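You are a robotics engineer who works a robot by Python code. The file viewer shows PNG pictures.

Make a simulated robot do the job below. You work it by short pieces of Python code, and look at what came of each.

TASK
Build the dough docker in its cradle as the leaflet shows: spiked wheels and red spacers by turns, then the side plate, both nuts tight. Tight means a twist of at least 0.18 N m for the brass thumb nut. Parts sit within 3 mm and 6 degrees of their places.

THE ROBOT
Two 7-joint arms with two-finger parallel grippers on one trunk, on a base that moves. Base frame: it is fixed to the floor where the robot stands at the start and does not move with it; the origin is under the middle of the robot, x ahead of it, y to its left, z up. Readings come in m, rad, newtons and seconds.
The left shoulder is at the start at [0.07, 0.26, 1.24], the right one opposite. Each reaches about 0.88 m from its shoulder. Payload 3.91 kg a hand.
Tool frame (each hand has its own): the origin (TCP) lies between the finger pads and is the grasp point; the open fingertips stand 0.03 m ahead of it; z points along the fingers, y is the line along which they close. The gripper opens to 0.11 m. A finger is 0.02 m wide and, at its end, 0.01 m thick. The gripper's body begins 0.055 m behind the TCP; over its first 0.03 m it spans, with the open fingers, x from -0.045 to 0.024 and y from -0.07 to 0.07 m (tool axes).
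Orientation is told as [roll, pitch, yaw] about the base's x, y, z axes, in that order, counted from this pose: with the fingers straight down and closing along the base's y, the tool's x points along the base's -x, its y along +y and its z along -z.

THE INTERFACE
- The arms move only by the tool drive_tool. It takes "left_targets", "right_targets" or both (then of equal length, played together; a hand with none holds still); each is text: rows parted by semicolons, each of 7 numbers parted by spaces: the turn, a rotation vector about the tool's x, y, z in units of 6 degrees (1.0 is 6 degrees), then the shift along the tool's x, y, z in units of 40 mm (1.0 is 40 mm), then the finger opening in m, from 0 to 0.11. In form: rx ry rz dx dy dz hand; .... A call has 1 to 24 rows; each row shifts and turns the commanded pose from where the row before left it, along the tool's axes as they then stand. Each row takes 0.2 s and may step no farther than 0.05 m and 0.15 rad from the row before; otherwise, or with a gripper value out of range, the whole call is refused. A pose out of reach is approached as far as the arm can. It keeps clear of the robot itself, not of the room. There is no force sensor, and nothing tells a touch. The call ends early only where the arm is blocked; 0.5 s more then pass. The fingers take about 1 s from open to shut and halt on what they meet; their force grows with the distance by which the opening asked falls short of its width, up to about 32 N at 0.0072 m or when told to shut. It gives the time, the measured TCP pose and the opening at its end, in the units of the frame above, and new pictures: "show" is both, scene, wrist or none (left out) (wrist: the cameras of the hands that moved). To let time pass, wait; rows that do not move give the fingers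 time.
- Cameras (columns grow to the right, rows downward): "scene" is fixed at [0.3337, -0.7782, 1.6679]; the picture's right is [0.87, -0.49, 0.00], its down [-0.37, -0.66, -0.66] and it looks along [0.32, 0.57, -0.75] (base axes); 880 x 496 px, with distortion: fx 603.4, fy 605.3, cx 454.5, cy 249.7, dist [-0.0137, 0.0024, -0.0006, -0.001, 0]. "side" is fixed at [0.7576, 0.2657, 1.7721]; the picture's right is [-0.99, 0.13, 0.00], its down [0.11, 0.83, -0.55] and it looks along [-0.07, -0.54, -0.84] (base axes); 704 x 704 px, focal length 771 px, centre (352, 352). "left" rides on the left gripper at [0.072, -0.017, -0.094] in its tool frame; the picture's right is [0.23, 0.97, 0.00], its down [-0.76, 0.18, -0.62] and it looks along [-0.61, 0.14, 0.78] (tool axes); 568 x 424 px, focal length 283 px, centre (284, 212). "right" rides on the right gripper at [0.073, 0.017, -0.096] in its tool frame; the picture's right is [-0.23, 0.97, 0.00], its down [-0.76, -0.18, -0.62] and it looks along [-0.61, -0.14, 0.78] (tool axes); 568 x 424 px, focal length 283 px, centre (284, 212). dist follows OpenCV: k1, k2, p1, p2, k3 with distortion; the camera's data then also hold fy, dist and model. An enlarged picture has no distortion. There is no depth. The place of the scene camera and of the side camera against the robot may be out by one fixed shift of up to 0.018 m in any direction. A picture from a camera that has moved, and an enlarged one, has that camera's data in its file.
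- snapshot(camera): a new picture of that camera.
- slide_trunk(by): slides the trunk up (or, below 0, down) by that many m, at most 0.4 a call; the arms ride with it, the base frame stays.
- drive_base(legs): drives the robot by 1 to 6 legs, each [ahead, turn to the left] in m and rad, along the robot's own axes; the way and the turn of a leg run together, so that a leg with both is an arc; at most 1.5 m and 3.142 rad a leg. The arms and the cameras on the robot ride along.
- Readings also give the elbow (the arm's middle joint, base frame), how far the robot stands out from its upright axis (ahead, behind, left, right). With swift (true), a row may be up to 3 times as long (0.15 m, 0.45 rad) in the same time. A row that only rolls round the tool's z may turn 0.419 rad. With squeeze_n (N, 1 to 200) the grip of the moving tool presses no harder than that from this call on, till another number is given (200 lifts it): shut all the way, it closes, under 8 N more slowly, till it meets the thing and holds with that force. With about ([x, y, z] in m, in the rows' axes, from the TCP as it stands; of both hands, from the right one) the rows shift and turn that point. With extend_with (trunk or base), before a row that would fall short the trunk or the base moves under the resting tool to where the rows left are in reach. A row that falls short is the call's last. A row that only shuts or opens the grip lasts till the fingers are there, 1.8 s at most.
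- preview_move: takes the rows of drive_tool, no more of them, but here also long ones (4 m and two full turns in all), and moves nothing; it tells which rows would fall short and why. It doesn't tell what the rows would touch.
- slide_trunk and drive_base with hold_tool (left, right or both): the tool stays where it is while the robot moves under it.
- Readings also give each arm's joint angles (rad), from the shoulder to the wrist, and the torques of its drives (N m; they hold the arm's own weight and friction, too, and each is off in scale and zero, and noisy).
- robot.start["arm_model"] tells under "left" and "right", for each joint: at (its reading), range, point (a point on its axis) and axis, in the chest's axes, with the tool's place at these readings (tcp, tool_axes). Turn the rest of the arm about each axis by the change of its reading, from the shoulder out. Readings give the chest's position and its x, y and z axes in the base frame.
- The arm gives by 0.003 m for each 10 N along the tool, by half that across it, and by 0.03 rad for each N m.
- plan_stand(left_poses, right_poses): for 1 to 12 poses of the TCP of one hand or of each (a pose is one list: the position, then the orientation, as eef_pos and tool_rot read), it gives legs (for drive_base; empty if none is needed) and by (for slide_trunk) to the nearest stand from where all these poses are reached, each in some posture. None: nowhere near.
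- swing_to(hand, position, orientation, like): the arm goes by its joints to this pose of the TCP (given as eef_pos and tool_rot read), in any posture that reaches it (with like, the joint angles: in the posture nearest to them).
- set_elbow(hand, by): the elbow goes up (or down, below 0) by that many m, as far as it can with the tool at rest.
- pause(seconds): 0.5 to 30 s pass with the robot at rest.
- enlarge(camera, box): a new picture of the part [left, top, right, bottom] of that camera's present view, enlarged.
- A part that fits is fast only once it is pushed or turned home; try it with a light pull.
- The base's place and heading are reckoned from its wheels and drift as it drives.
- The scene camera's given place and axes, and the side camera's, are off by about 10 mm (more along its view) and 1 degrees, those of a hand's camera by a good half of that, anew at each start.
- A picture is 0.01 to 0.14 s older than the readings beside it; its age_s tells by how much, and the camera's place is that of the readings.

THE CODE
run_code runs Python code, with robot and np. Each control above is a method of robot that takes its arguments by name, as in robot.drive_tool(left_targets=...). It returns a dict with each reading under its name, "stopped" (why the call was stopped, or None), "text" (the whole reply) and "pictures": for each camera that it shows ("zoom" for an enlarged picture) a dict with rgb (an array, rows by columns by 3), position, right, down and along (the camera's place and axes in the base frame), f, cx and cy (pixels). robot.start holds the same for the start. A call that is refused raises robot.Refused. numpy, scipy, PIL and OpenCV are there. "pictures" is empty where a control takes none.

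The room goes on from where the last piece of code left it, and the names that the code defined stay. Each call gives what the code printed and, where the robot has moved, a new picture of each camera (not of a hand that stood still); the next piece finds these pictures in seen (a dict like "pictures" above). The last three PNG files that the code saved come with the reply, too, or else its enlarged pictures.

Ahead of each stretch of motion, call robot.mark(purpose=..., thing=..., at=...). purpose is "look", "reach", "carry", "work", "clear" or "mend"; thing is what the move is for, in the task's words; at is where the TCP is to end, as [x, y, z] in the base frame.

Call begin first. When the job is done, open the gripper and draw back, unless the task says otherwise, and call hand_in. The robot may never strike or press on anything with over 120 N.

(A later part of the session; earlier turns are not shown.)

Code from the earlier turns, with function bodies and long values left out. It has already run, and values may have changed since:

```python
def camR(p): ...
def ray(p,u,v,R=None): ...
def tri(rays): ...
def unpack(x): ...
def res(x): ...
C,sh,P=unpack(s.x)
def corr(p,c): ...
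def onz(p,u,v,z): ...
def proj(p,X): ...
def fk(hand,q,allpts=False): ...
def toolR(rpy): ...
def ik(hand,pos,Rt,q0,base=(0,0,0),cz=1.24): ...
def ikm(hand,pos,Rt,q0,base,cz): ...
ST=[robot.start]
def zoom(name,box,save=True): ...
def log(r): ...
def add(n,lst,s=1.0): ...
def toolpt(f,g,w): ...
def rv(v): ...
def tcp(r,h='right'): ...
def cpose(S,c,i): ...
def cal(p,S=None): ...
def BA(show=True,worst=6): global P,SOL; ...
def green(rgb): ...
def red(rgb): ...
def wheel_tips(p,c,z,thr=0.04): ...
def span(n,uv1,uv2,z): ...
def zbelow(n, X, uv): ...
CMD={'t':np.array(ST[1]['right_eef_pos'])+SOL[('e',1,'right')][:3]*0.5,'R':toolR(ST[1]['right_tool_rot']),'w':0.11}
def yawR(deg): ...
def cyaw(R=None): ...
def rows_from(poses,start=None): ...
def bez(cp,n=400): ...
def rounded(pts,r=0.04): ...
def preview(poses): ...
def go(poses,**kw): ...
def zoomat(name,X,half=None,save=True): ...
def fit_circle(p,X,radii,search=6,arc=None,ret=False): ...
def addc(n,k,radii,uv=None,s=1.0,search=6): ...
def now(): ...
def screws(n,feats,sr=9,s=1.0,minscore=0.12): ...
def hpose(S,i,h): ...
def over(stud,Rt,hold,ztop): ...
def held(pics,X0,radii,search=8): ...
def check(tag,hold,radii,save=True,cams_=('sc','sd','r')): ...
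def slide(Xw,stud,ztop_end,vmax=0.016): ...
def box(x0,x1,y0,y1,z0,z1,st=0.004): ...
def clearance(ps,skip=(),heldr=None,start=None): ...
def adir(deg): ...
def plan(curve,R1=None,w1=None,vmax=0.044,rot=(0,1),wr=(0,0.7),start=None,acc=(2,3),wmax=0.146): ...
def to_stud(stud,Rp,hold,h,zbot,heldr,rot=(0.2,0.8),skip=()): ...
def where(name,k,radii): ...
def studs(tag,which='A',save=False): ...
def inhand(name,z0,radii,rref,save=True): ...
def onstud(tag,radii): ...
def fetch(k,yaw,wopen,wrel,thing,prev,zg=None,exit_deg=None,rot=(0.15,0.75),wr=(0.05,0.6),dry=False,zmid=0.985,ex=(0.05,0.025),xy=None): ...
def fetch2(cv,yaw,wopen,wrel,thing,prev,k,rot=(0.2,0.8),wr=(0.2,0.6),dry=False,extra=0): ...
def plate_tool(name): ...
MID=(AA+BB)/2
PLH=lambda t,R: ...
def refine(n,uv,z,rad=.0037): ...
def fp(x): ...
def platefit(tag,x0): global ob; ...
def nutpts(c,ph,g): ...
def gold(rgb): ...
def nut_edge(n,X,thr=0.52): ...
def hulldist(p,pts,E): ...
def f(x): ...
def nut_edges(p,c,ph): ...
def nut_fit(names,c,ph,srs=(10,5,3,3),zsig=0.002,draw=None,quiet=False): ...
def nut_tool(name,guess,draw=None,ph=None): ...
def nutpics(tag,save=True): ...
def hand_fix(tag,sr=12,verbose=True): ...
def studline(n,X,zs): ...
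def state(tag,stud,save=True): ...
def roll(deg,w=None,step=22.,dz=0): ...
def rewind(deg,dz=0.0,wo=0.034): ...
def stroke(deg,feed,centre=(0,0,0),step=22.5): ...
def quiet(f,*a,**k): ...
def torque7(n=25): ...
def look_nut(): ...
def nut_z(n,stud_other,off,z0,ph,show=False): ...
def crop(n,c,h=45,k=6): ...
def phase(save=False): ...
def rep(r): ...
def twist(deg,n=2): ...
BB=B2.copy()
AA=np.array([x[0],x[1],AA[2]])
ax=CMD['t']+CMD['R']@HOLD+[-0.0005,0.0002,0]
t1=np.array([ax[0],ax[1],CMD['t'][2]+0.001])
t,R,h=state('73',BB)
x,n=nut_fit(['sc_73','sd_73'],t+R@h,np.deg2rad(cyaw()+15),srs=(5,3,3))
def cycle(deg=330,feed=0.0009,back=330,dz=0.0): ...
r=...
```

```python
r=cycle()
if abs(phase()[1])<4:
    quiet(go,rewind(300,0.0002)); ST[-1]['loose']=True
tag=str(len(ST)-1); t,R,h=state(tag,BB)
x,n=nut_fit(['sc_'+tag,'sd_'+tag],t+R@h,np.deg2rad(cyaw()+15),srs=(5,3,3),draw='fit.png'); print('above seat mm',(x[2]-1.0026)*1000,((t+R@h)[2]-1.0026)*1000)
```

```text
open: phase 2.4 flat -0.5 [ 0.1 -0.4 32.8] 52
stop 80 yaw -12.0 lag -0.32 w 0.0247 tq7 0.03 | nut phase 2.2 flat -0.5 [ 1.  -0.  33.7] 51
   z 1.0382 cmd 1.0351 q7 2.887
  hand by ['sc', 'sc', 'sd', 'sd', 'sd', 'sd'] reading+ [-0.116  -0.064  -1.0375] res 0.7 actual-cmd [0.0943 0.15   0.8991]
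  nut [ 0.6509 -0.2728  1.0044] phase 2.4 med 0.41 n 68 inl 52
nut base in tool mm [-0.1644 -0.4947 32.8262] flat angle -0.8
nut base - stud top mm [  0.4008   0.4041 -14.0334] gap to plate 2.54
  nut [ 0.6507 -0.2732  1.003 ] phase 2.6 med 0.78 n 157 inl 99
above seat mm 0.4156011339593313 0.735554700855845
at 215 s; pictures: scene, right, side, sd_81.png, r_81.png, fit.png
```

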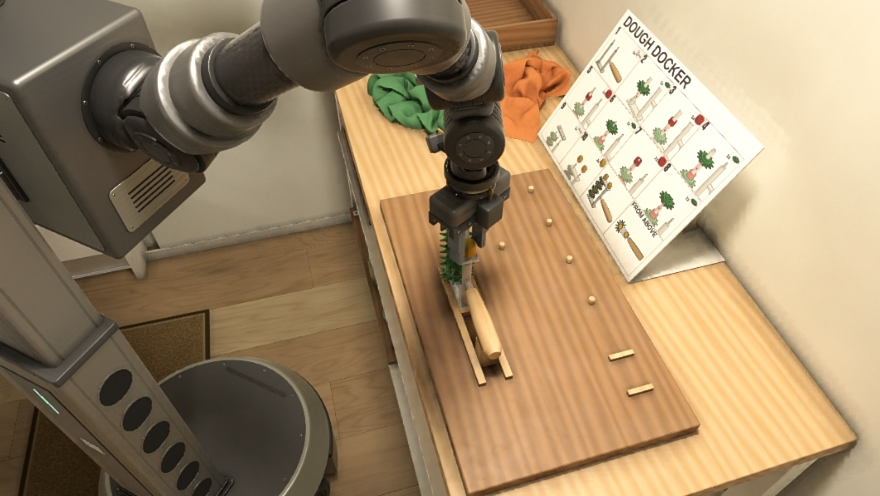

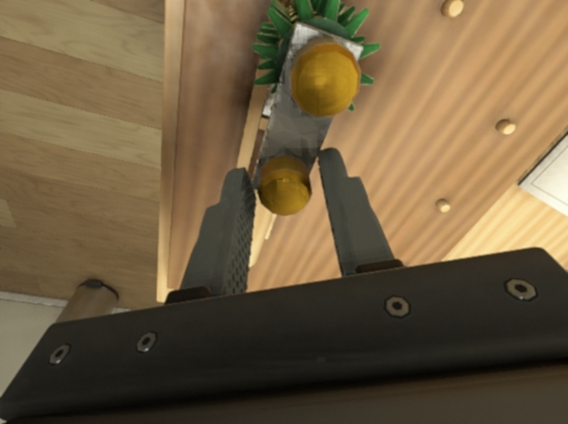

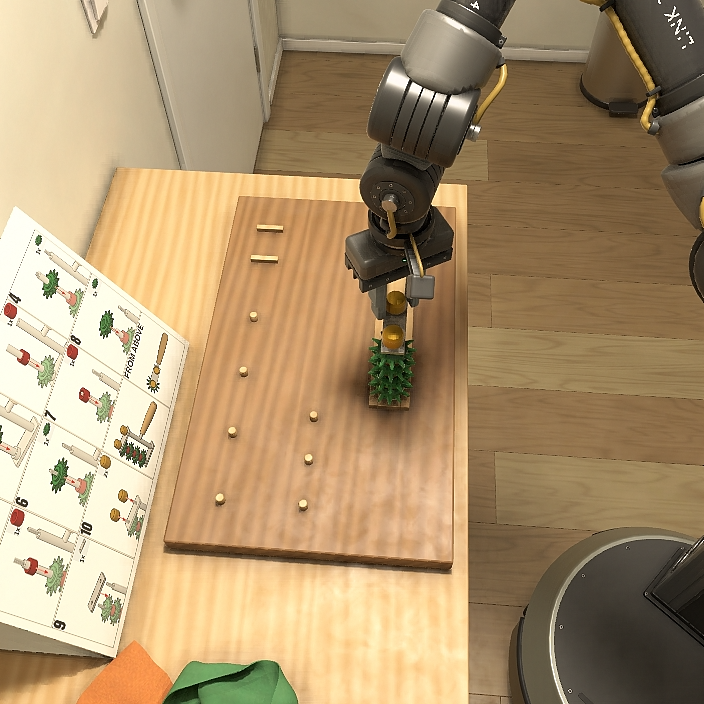

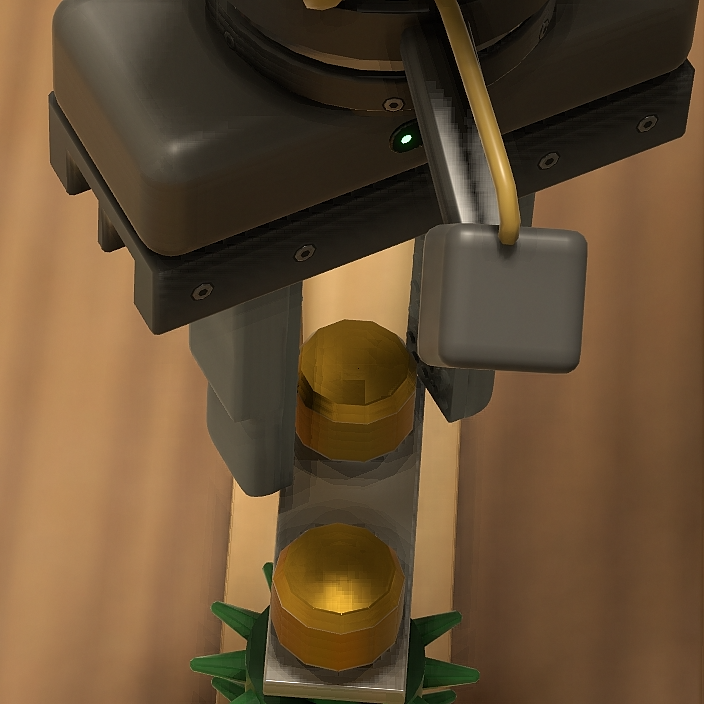

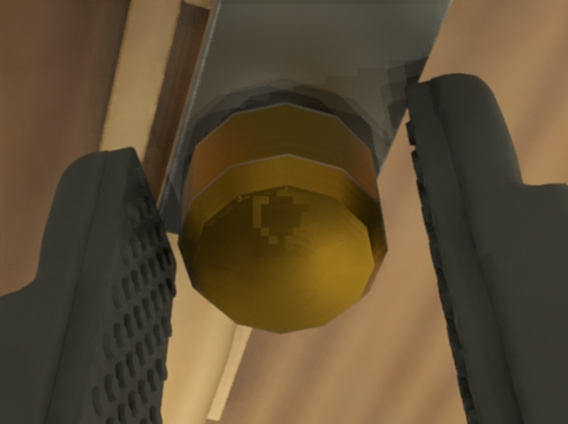

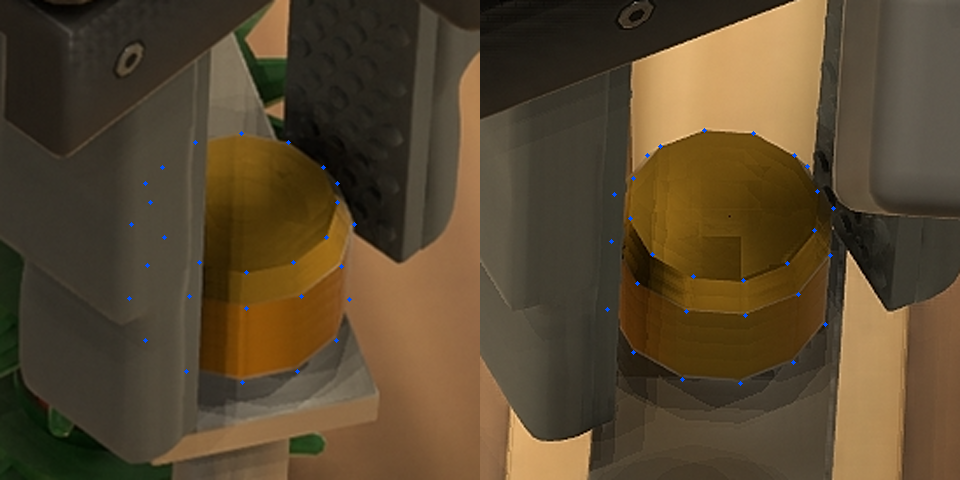

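```python
r=quiet(go,stroke(120,0.0005,(0,-0.0003,0)),squeeze_n=200); ST[-1]['loose']=True; rep(r)
tot=120
while r['right_joint torques'][6]<0.12 and abs(phase()[1])<3 and tot<270:
    r=quiet(go,roll(-25,step=13)); ST[-1]['loose']=True; tot+=25; rep(r)
```

```text
stop 82 yaw 168.0 lag -0.12 w 0.0249 tq7 -0.11 | nut phase 2.5 flat -0.3 [-0.2  0.  32.9] 49
stop 83 yaw 143.0 lag 0.12 w 0.0249 tq7 -0.04 | nut phase 7.3 flat -0.8 [-0.1  0.  33. ] 47
stop 84 yaw 118.0 lag 0.54 w 0.025 tq7 0.26 | nut phase 19.2 flat 5.7 [-0.7 -0.2 33.4] 50
at 220 s; pictures: scene, right, side, 380_zoom.png, 381_zoom.png, 383_zoom.png
```

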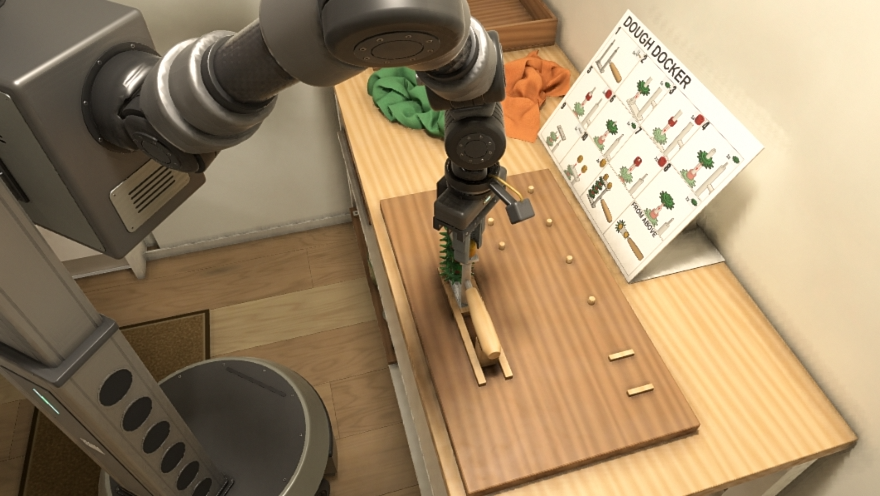

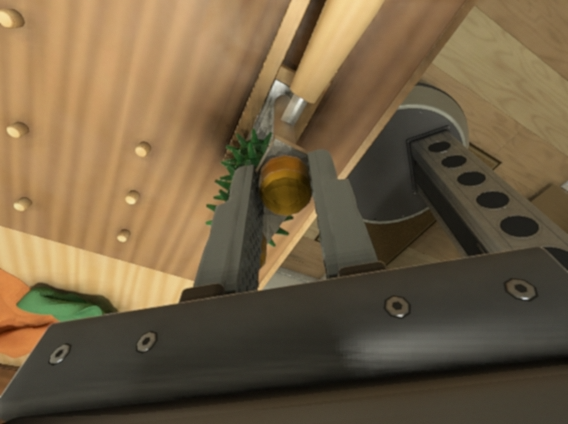

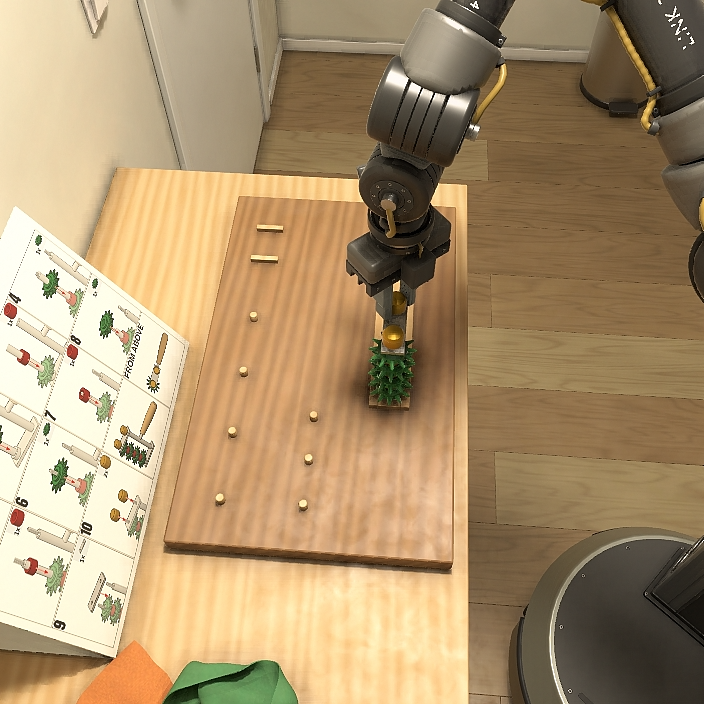

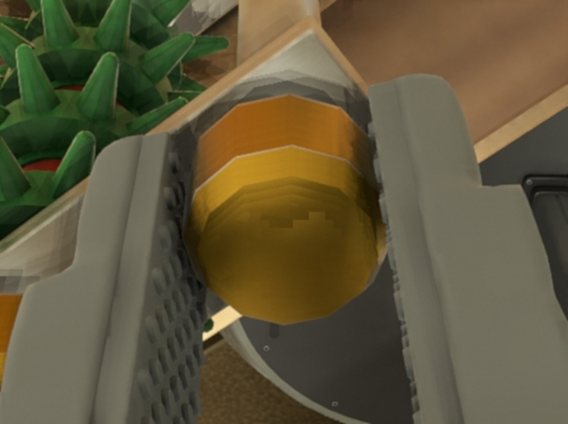

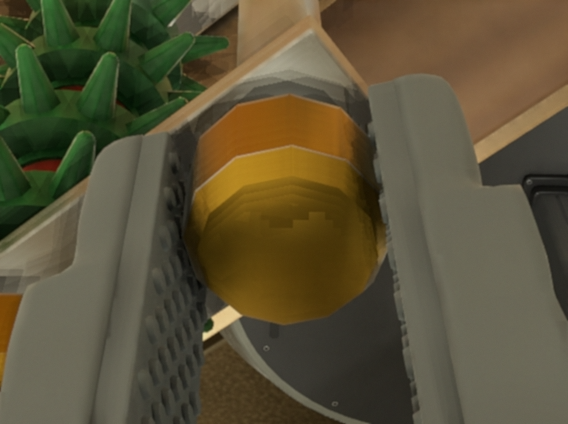

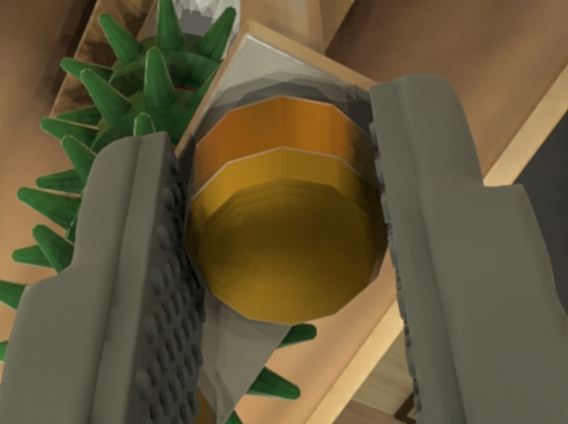

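```python
c0=CMD['t'].copy(); tg=np.array([0.76,-0.33,1.16])
robot.mark(purpose='clear',thing='brass thumb nut',at=[float(v) for v in tg])
op=[(c0,CMD['R'],0.038)]
ps=plan(rounded([c0,c0+[0,0,0.075],tg],r=0.04),CMD['R'],0.08,start=op[-1],wr=(0.3,0.9),acc=(2,3))
clearance(ps,start=op[-1])
go(op+ps); ST[-1]['loose']=True
zoomat('sc_F',MID+[0,-0.035,-0.055],95); zoomat('sd_F',MID+[0,-0.035,-0.055],100)
```

```text
clear plM:6 nutA:15 nutA:33 Bs:67 Bs:91 Bs:115 Bs:132 Bs:142
stop 85 t 222.4 stopped None pos [0.7605, -0.3311, 1.163] rot [ -0.11   0.   117.86] w 0.0803 
 q [0.169, 2.337, -0.623, 1.772, -1.025, 0.661, 0.241] tq [3.49, 27.89, 4.57, -3.58, 0.08, -0.11, 0.01] chest [0.1411, 0.0469, 1.2397]
 err mm [ 0.5 -1.1  3. ] by cam [-1.6 -0.9  1.6] deg [ 0.05 -0.1  -0.14]
at 222 s; pictures: scene, right, side, sc_F.png, sd_F.png
```

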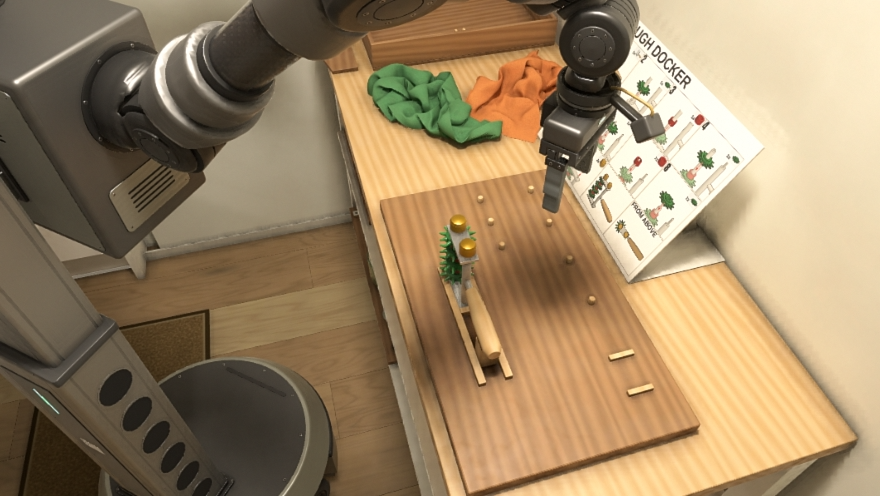

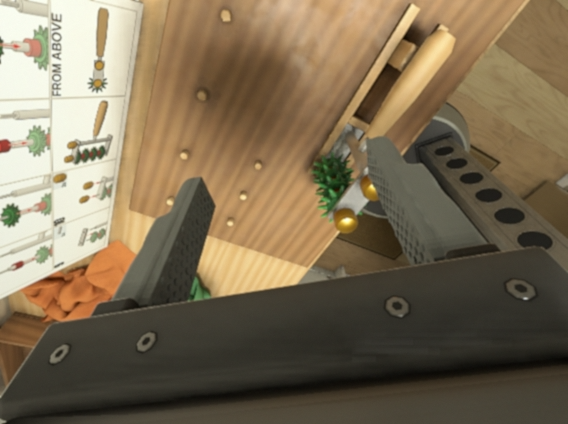

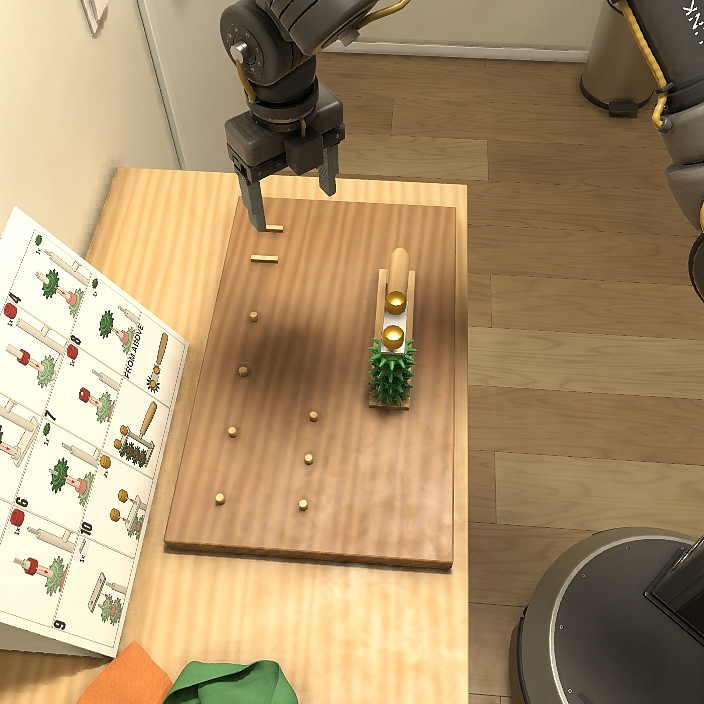

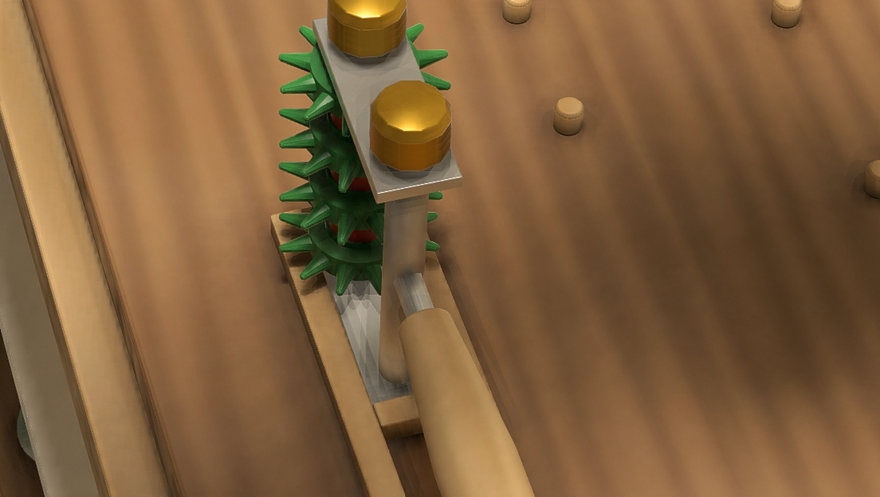

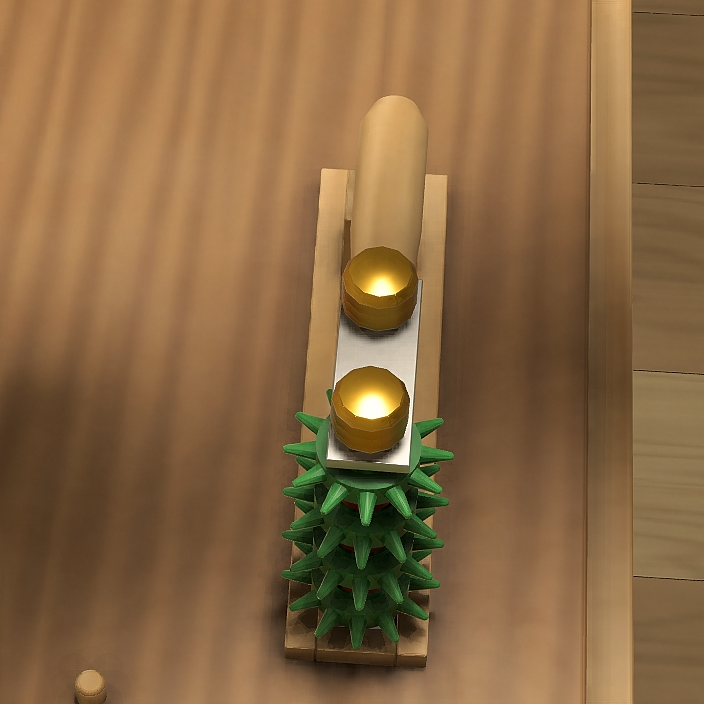

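```python
zoomat('sc_G',MID+[0,0,-0.025]); zoomat('sd_G',MID+[0,0,-0.025])
xa,n=nut_fit(['sc_G','sd_G'],[AA[0],AA[1],1.0026],np.deg2rad(22),srs=(6,3,3)); xb,n=nut_fit(['sc_G','sd_G'],[BB[0],BB[1],1.0026],np.deg2rad(19),srs=(6,3,3))
print('vs start of studs mm',(xa[:2]-P['A'][:2])*1000,(xb[:2]-P['B'][:2])*1000,'spacing',np.linalg.norm(xa[:2]-xb[:2])*1000,'heading',np.rad2deg(np.arctan2(*(xb-xa)[1::-1])))
zoomat('r_G',MID+[0,0.01,-0.05],50)
```

```text
nut [ 0.6614 -0.224   1.0026] phase 21.5 med 0.57 n 200 inl 126
  nut [ 0.6505 -0.2728  1.0027] phase 18.0 med 0.73 n 207 inl 138
vs start of studs mm [0.3996 0.2823] [-0.2489  0.6601] spacing 50.00559372556597 heading -102.5722821087727
at 222 s; pictures: sc_G.png, sd_G.png, r_G.png
```

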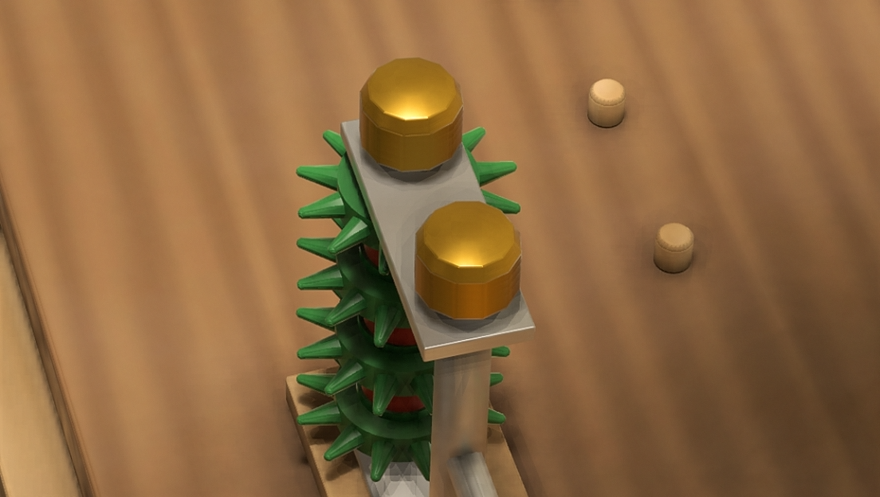

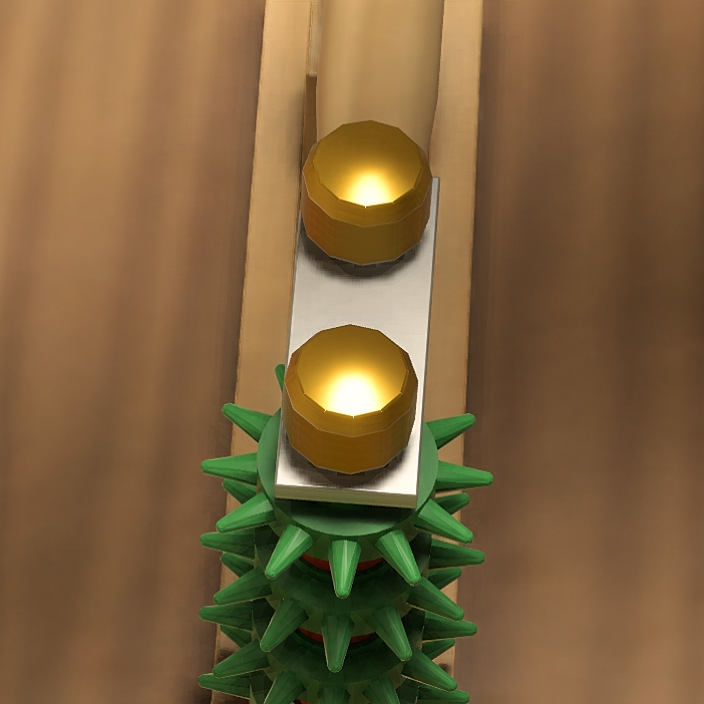

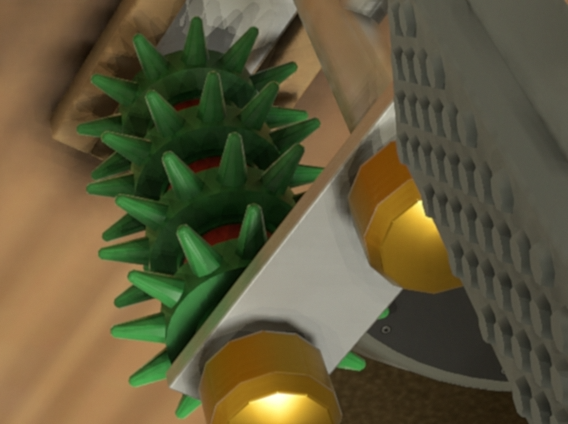

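Request:
hand_in()

```text
Handed in.
```

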